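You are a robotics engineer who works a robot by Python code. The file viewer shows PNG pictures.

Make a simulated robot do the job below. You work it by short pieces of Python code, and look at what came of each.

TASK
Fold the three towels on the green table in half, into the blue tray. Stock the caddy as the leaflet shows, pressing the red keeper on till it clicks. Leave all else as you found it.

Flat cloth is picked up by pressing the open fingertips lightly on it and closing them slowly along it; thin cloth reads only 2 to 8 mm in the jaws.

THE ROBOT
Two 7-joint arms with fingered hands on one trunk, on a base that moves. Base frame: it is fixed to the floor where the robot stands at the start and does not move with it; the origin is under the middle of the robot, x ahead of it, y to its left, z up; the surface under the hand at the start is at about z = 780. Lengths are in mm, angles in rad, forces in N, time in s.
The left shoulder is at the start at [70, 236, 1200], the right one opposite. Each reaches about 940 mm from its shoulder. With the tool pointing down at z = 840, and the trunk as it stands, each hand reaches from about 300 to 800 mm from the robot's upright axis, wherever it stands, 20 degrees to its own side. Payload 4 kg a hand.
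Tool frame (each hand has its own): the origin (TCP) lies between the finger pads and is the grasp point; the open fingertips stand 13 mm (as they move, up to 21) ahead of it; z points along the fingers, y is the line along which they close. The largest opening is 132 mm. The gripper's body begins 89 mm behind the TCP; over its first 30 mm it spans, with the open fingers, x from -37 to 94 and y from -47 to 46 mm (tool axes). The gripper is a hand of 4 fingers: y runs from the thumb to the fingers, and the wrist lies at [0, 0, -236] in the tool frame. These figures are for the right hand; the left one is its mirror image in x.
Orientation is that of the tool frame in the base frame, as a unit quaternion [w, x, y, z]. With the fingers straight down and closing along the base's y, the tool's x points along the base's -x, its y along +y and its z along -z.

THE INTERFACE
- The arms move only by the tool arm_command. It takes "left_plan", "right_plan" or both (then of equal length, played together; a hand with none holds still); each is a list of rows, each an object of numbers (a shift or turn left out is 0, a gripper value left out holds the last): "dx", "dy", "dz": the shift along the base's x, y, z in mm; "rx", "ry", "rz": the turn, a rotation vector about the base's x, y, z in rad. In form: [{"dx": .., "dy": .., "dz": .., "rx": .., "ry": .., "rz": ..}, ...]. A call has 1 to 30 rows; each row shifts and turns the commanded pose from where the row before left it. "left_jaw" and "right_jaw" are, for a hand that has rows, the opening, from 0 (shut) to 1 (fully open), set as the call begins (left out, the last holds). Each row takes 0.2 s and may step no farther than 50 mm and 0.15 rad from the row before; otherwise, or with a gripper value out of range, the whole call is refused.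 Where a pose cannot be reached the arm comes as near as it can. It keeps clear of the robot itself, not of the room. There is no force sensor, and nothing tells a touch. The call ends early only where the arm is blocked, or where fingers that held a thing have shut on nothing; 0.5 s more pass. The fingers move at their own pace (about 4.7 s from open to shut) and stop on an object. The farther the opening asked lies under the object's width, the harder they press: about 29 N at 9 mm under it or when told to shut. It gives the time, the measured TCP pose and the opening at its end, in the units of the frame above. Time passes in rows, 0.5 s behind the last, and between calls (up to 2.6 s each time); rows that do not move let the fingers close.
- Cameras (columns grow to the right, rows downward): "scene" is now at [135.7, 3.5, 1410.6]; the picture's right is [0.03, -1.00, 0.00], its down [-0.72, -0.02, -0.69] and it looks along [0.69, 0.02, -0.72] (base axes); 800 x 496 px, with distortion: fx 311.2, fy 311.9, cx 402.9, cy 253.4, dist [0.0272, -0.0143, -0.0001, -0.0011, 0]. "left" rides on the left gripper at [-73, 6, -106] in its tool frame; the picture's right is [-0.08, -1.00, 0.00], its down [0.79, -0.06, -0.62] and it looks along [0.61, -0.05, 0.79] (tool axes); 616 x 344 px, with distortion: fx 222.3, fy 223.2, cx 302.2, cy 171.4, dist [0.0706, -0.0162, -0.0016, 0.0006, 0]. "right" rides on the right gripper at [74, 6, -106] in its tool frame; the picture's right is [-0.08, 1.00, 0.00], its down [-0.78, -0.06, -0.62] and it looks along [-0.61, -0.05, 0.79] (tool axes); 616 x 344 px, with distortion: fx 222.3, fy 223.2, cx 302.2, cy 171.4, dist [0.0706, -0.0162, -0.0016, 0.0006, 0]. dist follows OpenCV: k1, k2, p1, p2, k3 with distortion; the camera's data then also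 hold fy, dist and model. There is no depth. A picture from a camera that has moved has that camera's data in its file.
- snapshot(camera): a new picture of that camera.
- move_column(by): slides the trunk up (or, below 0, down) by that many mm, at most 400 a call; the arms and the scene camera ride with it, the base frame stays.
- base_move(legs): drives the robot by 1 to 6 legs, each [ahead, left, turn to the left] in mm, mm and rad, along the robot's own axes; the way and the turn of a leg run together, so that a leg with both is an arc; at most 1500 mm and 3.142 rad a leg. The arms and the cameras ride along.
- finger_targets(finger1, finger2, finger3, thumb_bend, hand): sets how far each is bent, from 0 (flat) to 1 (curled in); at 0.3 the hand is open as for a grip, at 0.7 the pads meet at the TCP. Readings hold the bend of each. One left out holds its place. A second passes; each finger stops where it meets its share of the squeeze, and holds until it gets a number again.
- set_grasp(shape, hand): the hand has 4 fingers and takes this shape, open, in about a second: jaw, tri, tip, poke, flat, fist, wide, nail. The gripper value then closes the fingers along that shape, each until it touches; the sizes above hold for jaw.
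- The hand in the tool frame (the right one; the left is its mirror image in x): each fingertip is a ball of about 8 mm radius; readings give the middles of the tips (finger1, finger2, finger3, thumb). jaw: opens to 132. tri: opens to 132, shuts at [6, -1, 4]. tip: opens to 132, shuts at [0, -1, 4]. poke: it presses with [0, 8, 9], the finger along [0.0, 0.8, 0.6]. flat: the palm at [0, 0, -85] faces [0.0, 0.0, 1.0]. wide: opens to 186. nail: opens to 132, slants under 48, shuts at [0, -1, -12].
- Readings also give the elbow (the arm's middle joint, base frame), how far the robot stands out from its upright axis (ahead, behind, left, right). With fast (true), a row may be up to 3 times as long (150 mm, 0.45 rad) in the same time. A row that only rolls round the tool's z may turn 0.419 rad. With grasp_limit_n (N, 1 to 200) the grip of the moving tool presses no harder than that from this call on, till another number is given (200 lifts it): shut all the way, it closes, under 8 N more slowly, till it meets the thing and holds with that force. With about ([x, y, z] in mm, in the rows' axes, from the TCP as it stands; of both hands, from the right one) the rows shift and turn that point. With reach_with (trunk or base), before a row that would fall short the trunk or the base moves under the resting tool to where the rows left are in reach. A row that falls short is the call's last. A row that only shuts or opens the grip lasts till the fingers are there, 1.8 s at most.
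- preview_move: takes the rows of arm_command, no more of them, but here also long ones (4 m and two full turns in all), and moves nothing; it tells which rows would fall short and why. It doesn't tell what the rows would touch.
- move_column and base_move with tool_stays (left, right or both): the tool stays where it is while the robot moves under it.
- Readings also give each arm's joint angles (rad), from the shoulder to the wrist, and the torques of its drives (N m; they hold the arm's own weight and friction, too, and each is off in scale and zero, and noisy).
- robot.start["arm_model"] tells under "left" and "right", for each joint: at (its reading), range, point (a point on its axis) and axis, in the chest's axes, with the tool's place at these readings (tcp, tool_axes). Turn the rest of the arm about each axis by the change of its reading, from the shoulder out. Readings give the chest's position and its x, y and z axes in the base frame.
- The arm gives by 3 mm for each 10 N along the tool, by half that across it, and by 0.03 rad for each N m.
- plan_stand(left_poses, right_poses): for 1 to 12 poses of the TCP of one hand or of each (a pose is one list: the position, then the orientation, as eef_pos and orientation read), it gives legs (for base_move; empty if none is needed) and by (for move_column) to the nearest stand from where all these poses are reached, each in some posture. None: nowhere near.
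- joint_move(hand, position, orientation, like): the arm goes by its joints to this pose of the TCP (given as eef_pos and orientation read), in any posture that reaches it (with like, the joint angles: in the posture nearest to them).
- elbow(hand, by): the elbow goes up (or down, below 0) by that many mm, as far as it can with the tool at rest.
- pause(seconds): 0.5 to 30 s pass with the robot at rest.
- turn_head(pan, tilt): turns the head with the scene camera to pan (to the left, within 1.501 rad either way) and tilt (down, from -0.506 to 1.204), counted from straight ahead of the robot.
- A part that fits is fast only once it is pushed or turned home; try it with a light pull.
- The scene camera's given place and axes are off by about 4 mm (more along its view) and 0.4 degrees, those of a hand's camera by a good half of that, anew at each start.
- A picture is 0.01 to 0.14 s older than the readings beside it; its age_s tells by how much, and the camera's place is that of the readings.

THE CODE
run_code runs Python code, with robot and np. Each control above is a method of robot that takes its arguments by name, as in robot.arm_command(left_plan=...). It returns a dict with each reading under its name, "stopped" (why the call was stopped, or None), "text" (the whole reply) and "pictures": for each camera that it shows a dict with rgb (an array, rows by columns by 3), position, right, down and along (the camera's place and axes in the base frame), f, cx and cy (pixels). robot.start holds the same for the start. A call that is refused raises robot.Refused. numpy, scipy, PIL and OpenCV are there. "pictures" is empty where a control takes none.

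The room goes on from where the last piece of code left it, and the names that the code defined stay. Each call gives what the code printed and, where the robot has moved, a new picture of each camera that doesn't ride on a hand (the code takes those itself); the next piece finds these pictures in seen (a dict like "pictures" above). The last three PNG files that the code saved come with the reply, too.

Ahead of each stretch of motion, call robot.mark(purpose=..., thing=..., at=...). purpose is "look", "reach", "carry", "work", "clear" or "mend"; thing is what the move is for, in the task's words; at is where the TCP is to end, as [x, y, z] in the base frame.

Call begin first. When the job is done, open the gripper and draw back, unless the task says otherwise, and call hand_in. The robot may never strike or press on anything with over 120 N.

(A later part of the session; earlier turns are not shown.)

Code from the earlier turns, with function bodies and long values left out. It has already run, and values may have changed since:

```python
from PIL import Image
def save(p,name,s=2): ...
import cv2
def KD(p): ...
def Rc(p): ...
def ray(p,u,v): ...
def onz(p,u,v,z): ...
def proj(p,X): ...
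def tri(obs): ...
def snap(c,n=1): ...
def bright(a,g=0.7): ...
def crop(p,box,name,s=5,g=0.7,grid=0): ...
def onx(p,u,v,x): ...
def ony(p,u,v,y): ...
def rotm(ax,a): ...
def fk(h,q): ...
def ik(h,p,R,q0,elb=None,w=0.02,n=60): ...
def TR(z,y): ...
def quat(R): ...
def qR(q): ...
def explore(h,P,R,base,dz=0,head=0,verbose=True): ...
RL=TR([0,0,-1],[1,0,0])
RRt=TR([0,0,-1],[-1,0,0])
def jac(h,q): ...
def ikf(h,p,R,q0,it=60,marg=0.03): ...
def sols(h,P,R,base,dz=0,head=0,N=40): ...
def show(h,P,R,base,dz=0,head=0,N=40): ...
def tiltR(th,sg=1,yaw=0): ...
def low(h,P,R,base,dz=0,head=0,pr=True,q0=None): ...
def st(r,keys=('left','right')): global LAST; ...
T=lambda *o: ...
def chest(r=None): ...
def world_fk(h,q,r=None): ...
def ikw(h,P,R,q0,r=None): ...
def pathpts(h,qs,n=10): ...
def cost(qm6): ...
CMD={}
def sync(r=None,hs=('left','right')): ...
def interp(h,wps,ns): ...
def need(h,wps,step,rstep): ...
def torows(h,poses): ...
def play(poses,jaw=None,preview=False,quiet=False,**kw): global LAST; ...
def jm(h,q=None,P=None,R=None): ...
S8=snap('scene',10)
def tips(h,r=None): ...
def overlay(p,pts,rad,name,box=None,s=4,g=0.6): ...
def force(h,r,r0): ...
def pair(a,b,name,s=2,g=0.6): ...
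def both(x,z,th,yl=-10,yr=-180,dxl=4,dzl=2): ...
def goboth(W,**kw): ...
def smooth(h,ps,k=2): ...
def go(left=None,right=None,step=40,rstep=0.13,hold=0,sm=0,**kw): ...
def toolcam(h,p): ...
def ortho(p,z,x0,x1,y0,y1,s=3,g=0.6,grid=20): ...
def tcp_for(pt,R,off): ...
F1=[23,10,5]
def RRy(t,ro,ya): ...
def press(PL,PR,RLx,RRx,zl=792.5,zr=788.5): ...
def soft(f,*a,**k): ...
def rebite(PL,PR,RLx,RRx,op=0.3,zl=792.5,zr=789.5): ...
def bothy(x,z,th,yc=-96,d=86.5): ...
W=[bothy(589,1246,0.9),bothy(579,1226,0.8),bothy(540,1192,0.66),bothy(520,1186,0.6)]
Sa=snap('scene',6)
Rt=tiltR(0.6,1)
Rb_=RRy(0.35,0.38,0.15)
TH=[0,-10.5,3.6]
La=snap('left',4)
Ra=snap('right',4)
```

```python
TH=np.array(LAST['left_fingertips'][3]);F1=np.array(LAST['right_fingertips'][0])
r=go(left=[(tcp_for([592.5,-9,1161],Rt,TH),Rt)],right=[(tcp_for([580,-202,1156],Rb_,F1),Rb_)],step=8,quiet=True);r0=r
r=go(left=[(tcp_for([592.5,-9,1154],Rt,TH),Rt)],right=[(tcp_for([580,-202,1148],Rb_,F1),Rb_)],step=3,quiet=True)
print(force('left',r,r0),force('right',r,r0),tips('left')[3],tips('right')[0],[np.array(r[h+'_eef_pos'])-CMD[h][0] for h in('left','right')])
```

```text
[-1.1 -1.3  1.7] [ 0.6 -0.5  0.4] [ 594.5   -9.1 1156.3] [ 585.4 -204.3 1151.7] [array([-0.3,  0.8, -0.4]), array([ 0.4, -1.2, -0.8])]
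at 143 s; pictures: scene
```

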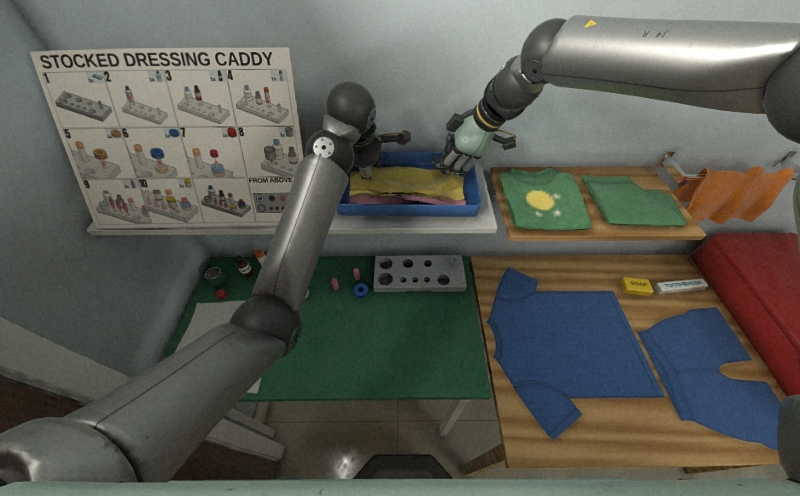

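```python
print(LAST['left_fingertips'],LAST['right_fingertips']);print(tips('left'));print(tips('right'))
La=snap('left',3);Ra=snap('right',3);pair(La,Ra,'a.png')
```

```text
[[-22.9, -4.6, 3.1], [0.0, 6.7, 7.7], [23.3, -3.6, 2.4], [-0.5, -5.5, 1.7]] [[23.1, 0.2, 1.3], [-0.1, 10.7, 5.7], [-23.1, -3.8, 2.4], [0.2, -1.9, 1.3]]
[[ 596.   -31.5 1155.7]
 [ 608.    -8.6 1158.2]
 [ 596.5   14.7 1156.7]
 [ 594.5   -9.1 1156.3]]
[[ 585.4 -204.3 1151.7]
 [ 573.6 -181.4 1153. ]
 [ 583.3 -161.4 1169.1]
 [ 584.3 -183.3 1160.8]]
at 145 s; pictures: a.png
```

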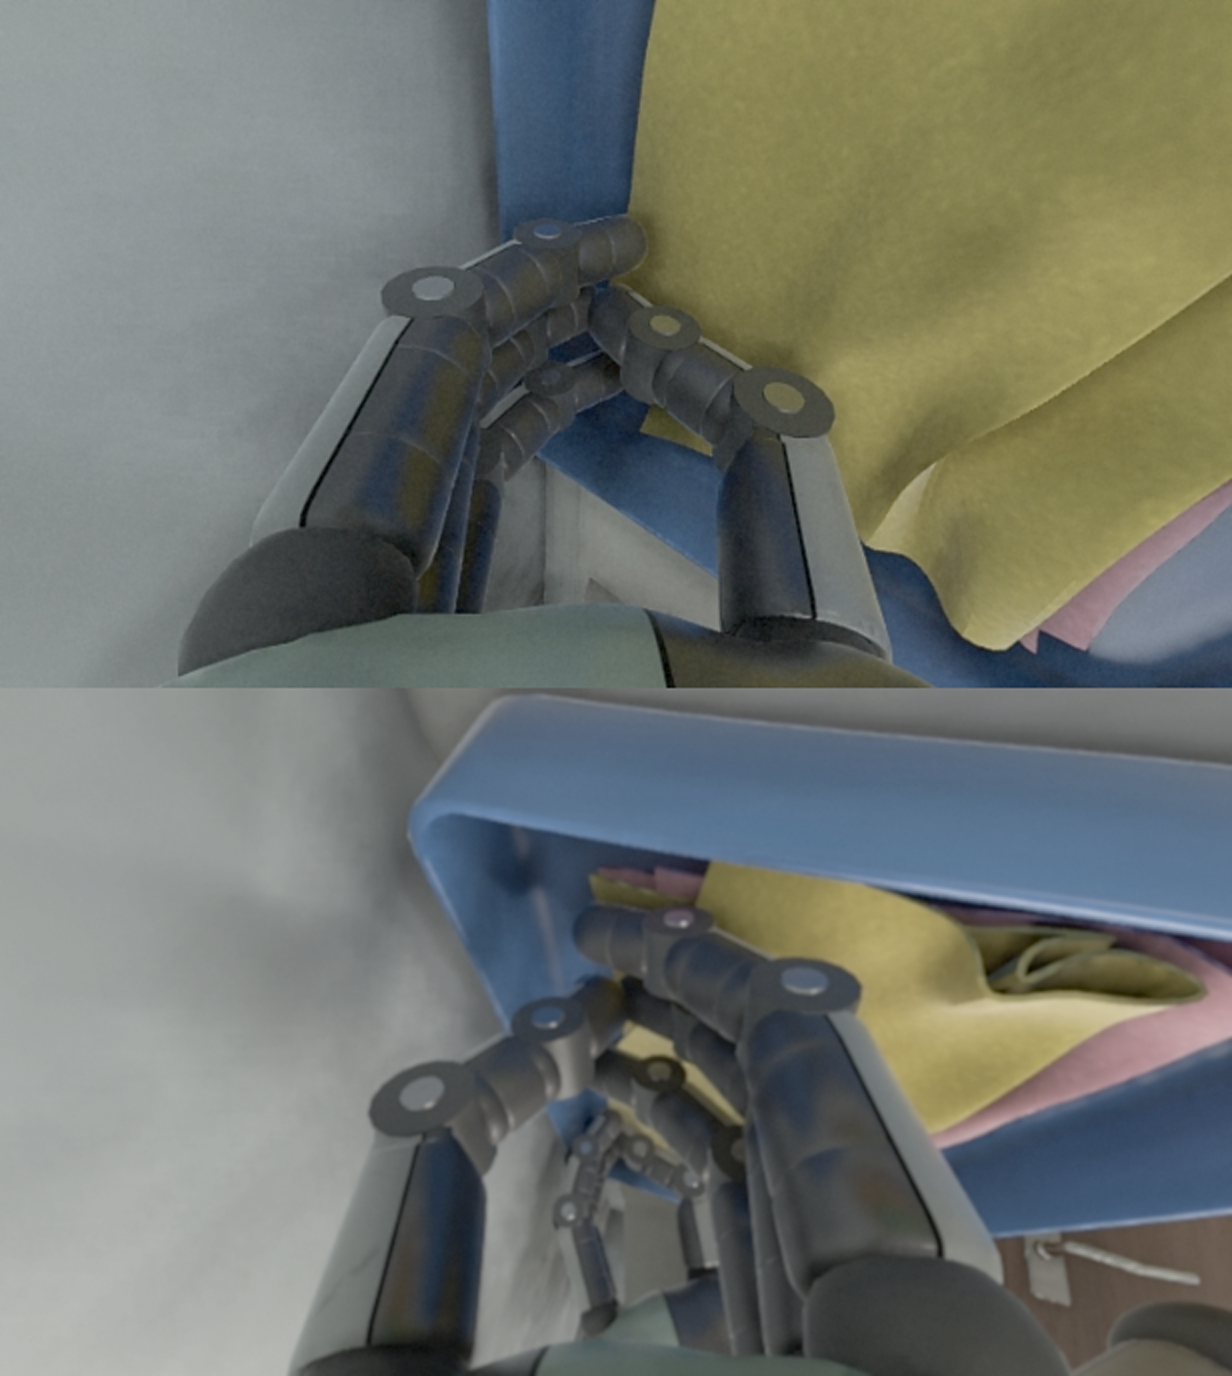

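```python
r=go(left=[(CMD['left'][0]+[-1,0,-2],None)],right=[(CMD['right'][0]+[-3.5,0,-4],None)],step=3,quiet=True)
print(force('left',r,r0),force('right',r,r0),tips('left')[3],tips('right')[0],[np.array(r[h+'_eef_pos'])-CMD[h][0] for h in('left','right')])
if force('right',r,r0)[2]<2:
    r=go(right=[(CMD['right'][0]+[0,0,-2],None)],quiet=True);print(force('right',r,r0),tips('right')[0])
r=go(left=[(CMD['left'][0]+[-3,22,0],None)],right=[(CMD['right'][0]+[-11,-3,0],None)],step=4,quiet=True)
print(force('left',r,r0),force('right',r,r0))
robot.mark(purpose='clear',thing='yellow towel',at=[545,5,1225])
r=go(left=[(CMD['left'][0]+[-3,0,25],None),([545,5,1225],tiltR(0.68,1))],right=[(CMD['right'][0]+[-2,2,25],None),([545,-180,1225],RRy(0.55,0.15,0.08))],step=[9,20],sm=1,quiet=True)
Sa=snap('scene',8);crop(Sa,(325,140,495,220),'b.png',10,0.7,10)
La=snap('left',6);Ra=snap('right',6)
Image.fromarray(np.vstack([ortho(La,1151,420,650,-270,70),ortho(Ra,1144,420,650,-270,70)])).save('a.png')
```

```text
[-1.1 -0.4  3.7] [-1.2 -2.3  3.5] [ 595.3   -9.  1154.8] [ 582.9 -203.3 1147.5] [array([-0.4,  0.6,  0. ]), array([-0.4, -0.8, -0.3])]
[ 1.2 -2.1  2.7] [ 0.2 -0.7  3.6]
at 153 s; pictures: scene, b.png, a.png
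```

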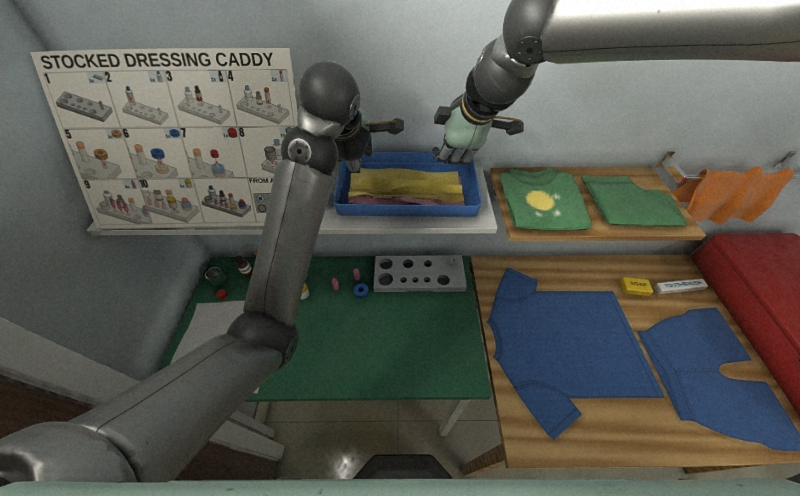

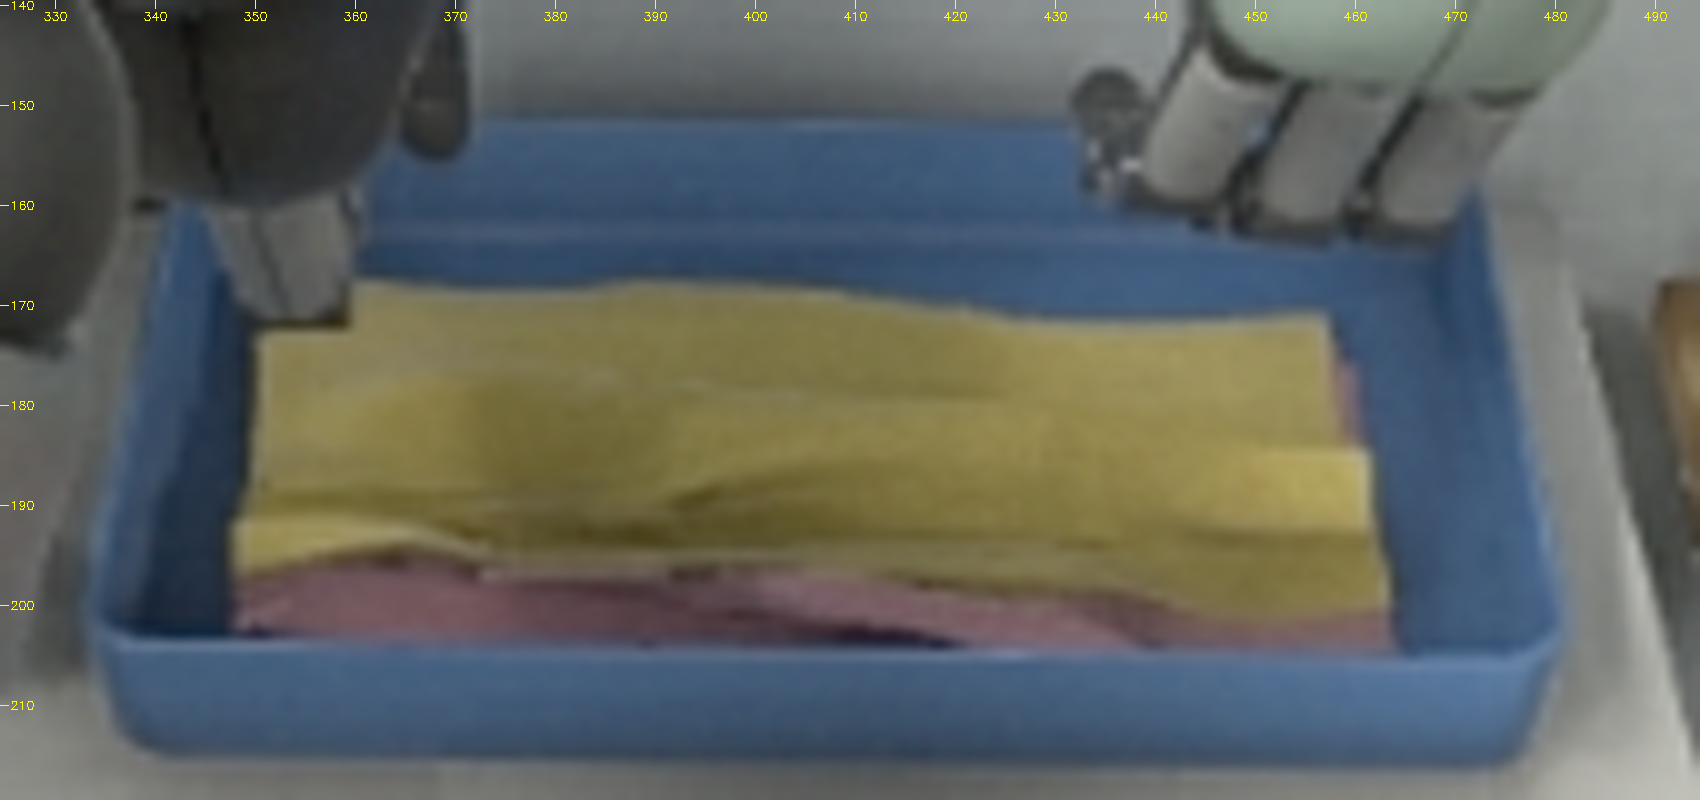

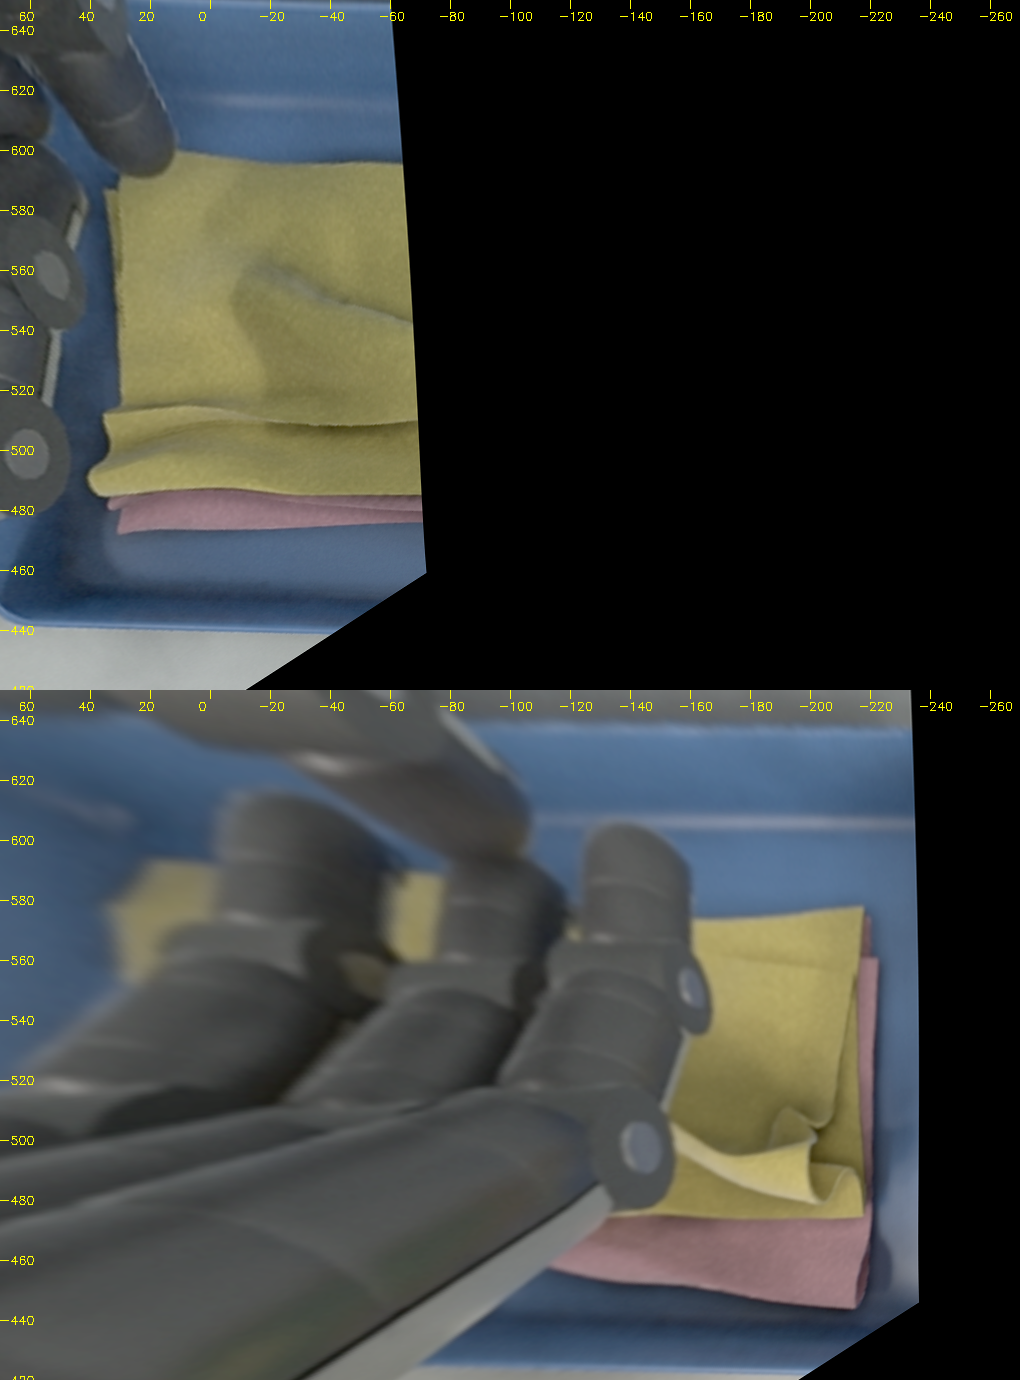

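```python
crop(Ra,(280,0,560,200),'a.png',5,0.8,20)
print(Ra['position'])
```

```text
[ 491.3 -271.1 1299.2]
at 153 s; pictures: a.png
```

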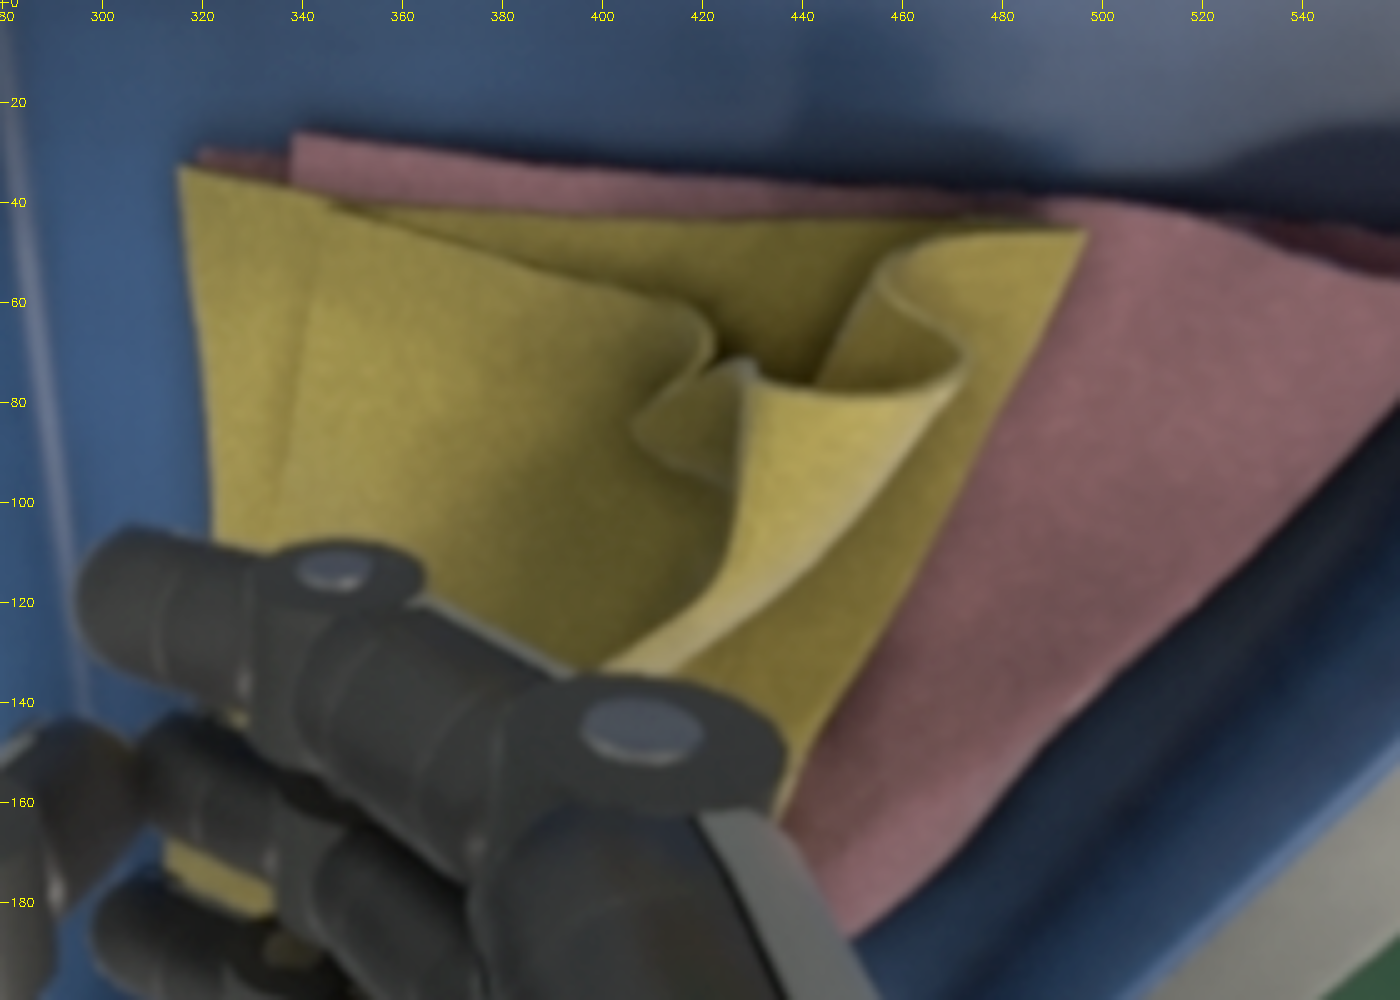

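```python
robot.mark(purpose='mend',thing='yellow towel',at=[497,-192,1166])
Rp=tiltR(0.3,-1)
r=go(right=[([512,-192,1195],Rp),([498,-192,1166],Rp)],step=[12,7],jaw=0.06,sm=1,quiet=True)
print(np.array(r['right_eef_pos'])-CMD['right'][0],tips('right'))
robot.mark(purpose='clear',thing='yellow towel',at=[470,-180,1230])
r=go(left=[([520,0,1228],tiltR(0.7,1)),([474,-5,1232],tiltR(0.78,1))],right=[([496,-190,1195],tiltR(0.35,-1)),([466,-182,1228],tiltR(0.65,-1))],step=[10,18],sm=1,quiet=True)
Sa=snap('scene',8);crop(Sa,(325,140,495,220),'b.png',10,0.7,10)
La=snap('left',4);Ra=snap('right',4);pair(La,Ra,'a.png')
```

```text
[-0.3 -0.3 -1.3] [[ 487.7 -215.4 1156.2]
 [ 487.9 -192.  1156.7]
 [ 488.4 -169.4 1157.2]
 [ 511.2 -192.9 1165. ]]
at 157 s; pictures: scene, b.png, a.png
```

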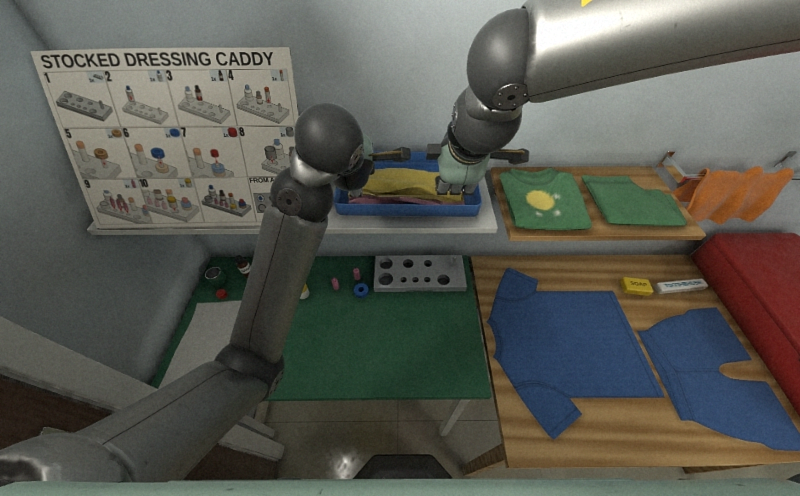

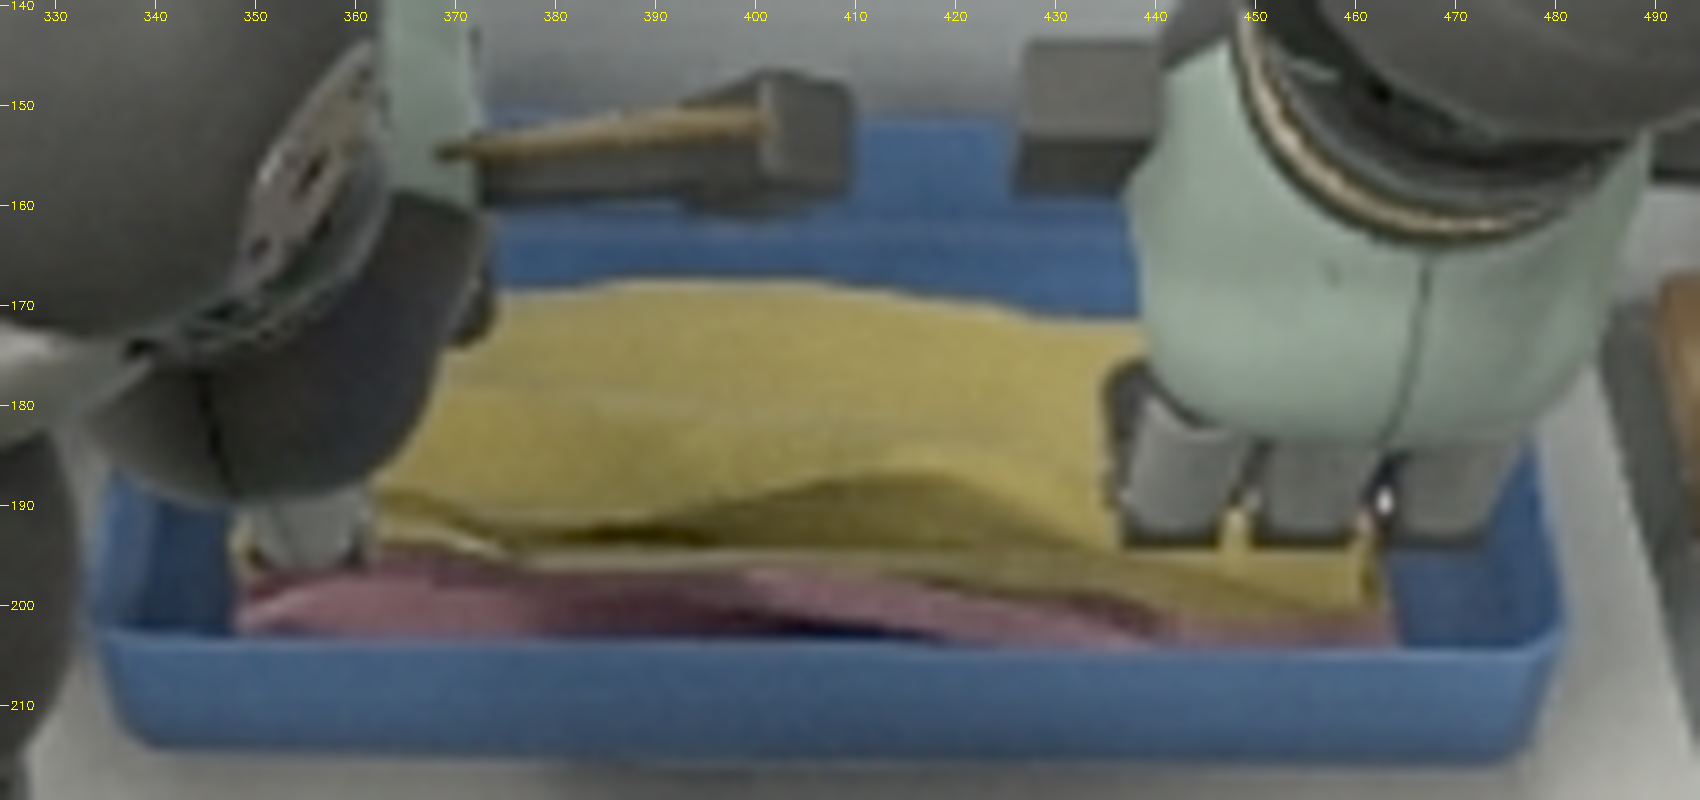

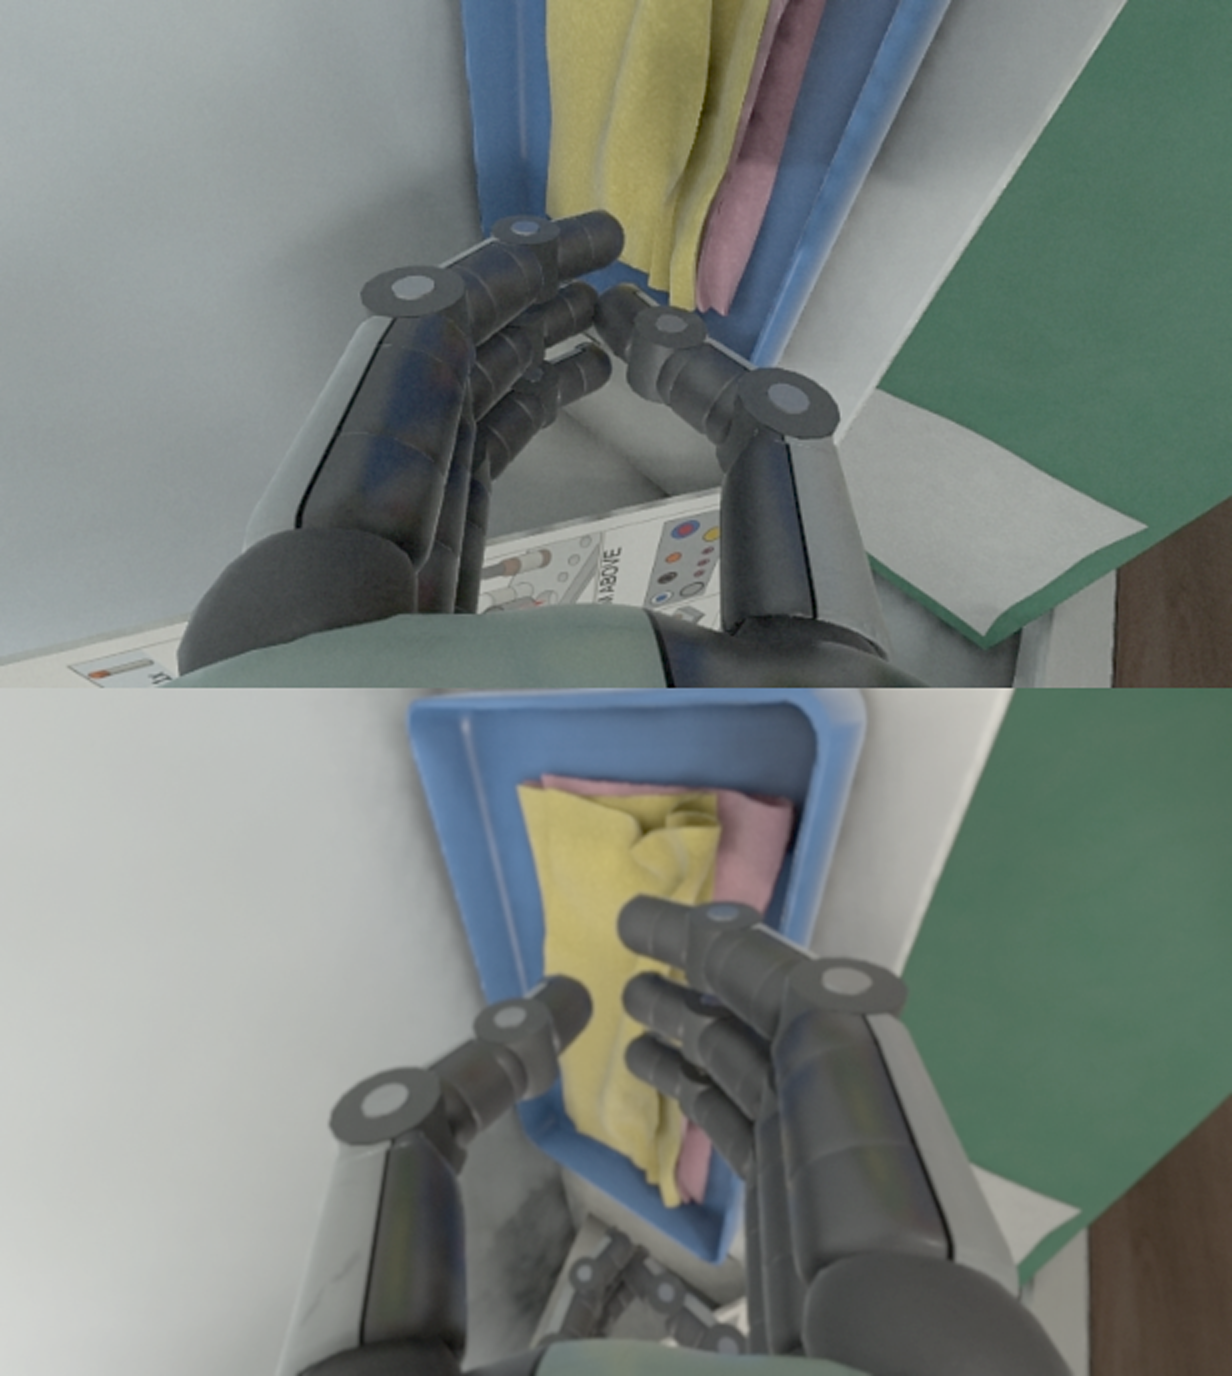

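```python
robot.mark(purpose='reach',thing='grey towel',at=[324,300,850])
WL=[([404,-5,1237],tiltR(0.95,1)),([345,15,1125],tiltR(0.72,1)),([325,215,950],tiltR(0.25,1)),([324,300,850],RL)]
WR=[([396,-182,1233],tiltR(0.9,-1)),([341,-195,1121],tiltR(0.7,-1)),([317,-215,970],tiltR(0.25,-1)),([313,-220,890],RRt)]
go(left=WL,right=WR,step=[32,35,40,30],sm=2,preview=True)
r=go(left=WL,right=WR,step=[32,35,40,30],jaw={'left':1.0,'right':0.36},sm=2,grasp_limit_n=200)
La=snap('left',6);Sa=snap('scene',6)
Image.fromarray(np.hstack([ortho(La,782,160,620,220,560,2.5),ortho(Sa,781,160,620,220,560,2.5)])).save('a.png');crop(La,(0,0,616,344),'b.png',3,0.6,20)
```

```text
every row is in reach
left fingertips at the last pose, as now bent (base frame): [[326.0, 278.0, 844.0], [331.0, 301.0, 843.0], [326.0, 324.0, 845.0], [317.0, 301.0, 846.0]]
right fingertips at the last pose, as now bent (base frame): [[302.0, -243.0, 883.0], [302.0, -220.0, 882.0], [302.0, -197.0, 882.0], [327.0, -220.0, 884.0]]
clock: 159.6
left_eef_pos: [337.2, 140.8, 1046.5]
left_orientation: [0.214, 0.702, 0.638, 0.232]
left_opening: 130.7
left_shape: jaw
left_bend: [0.3, 0.37, 0.39, 0.28]
left_fingertips: [[-23.2, 74.0, 5.8], [0.6, 61.6, 9.2], [22.3, 58.0, 9.9], [-0.9, -76.2, 3.1]]
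left_joint angles: [-0.201, 0.106, -0.093, 2.403, 0.012, -1.552, 0.035]
left_joint torques: [2.06, 0.15, -3.31, 7.75, 0.11, 1.13, 0.15]
left_elbow: [-115.9, 186.0, 1056.0]
right_eef_pos: [330.7, -199.1, 1025.9]
right_orientation: [0.15, -0.689, 0.692, -0.152]
right_opening: 45.6
right_shape: jaw
right_bend: [0.56, 0.56, 0.55, 0.56]
right_fingertips: [[23.2, 30.3, 4.9], [-0.2, 30.8, 6.2], [-22.9, 32.5, 5.6], [-0.4, -33.3, 3.8]]
right_joint angles: [1.868, 0.4, -2.227, 2.213, -1.038, -0.513, 0.148]
right_joint torques: [20.35, -0.97, 5.42, -0.85, -0.17, -0.44, 0.23]
right_elbow: [240.9, -432.0, 1478.9]
left joints allow a turn about the tool's z of: [2.443, -3.316]
right joints allow a turn about the tool's z of: [2.967, -3.142]
trunk travel left (down, up): [-880.0, 60.0]
robot x, y, heading: [-147.8, -84.1, -0.001]
stands out: [560.0, 290.0, 330.0, 420.0]
chest position: [-141.9, -76.7, 1400.5]
chest axes: [[1.0, -0.0025, -0.0052], [0.0025, 1.0, -0.0048], [0.0052, 0.0047, 1.0]]
head pan, tilt: [0.0, 0.901]
stopped in row 13 (left hand): the arm was blocked; the commanded pose is now the measured one
stopped stopped in row 13 (left hand): the arm was blocked; the commanded pose is now the measured one t 159.6 base [-147.8, -84.1, -0.001] chest [-141.9, -76.7, 1400.5] out [560.0, 290.0, 330.0, 420.0]
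  left [337.2, 140.8, 1046.5] [0.214, 0.702, 0.638, 0.232] open 130.7 elb [-115.9, 186.0, 1056.0] 
     q [-0.201, 0.106, -0.093, 2.403, 0.012, -1.552, 0.035] tq [2.06, 0.15, -3.31, 7.75, 0.11, 1.13, 0.15]
  right [330.7, -199.1, 1025.9] [0.15, -0.689, 0.692, -0.152] open 45.6 elb [240.9, -432.0, 1478.9] 
     q [1.868, 0.4, -2.227, 2.213, -1.038, -0.513, 0.148] tq [20.35, -0.97, 5.42, -0.85, -0.17, -0.44, 0.23]
Traceback (most recent call last):
  File "code67", line 6, in <module>
    r=go(left=WL,right=WR,step=[32,35,40,30],jaw={'left':1.0,'right':0.36},sm=2,grasp_limit_n=200)
  File "code38", line 19, in go
    return play(poses,**kw)
  File "code21", line 41, in play
    print(r['text']);st(r,tuple(poses));sync(r,tuple(poses));raise RuntimeError('stopped')
                                                             ^^^^^^^^^^^^^^^^^^^^^^^^^^^^^
RuntimeError: stopped
at 160 s; pictures: scene
```

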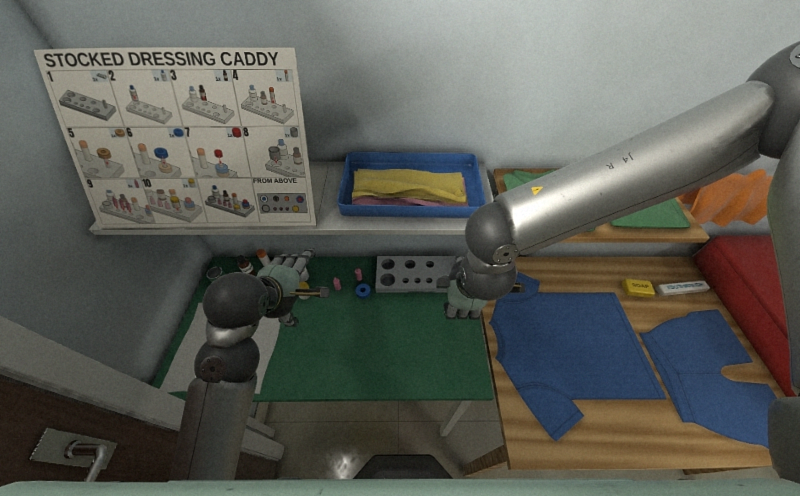

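```python
r=robot.pause(seconds=1.0);st(r);print(r['left_fingertips'],tips('left'))
La=snap('left',3);Sa=snap('scene',6);crop(La,(0,0,616,344),'b.png',3,0.6,20)
Image.fromarray(np.vstack([cv2.resize(bright(p['rgb'][30:330,20:500],.6),None,fx=3,fy=3,interpolation=cv2.INTER_CUBIC) for p in(S8,Sa)])).save('a.png')
```

```text
stopped None t 160.6 base [-147.7, -80.6, -0.007] chest [-146.9, -84.7, 1401.4] out [560.0, 290.0, 320.0, 420.0]
  left [332.3, 132.4, 1050.7] [0.207, 0.702, 0.644, 0.224] open 131.4 elb [-110.9, 181.1, 1056.0] 
     q [-0.182, 0.093, -0.091, 2.4, 0.016, -1.593, 0.031] tq [4.18, 1.45, -2.92, 6.82, 0.05, 0.83, 0.17]
  right [325.5, -206.9, 1026.7] [0.151, -0.688, 0.693, -0.152] open 45.6 elb [240.0, -432.2, 1478.8] 
     q [1.866, 0.396, -2.227, 2.211, -1.042, -0.51, 0.15] tq [20.45, -1.32, 6.1, -1.51, 0.02, -0.32, 0.08]
[[-23.2, 74.0, 5.8], [-0.4, 73.1, 5.0], [23.0, 73.7, 5.7], [-0.9, -76.2, 3.1]] [[ 394.   103.  1087.7]
 [ 394.5  125.8 1088.9]
 [ 397.   149.  1089.8]
 [ 272.2  138.  1004. ]]
at 161 s; pictures: scene, b.png, a.png
```

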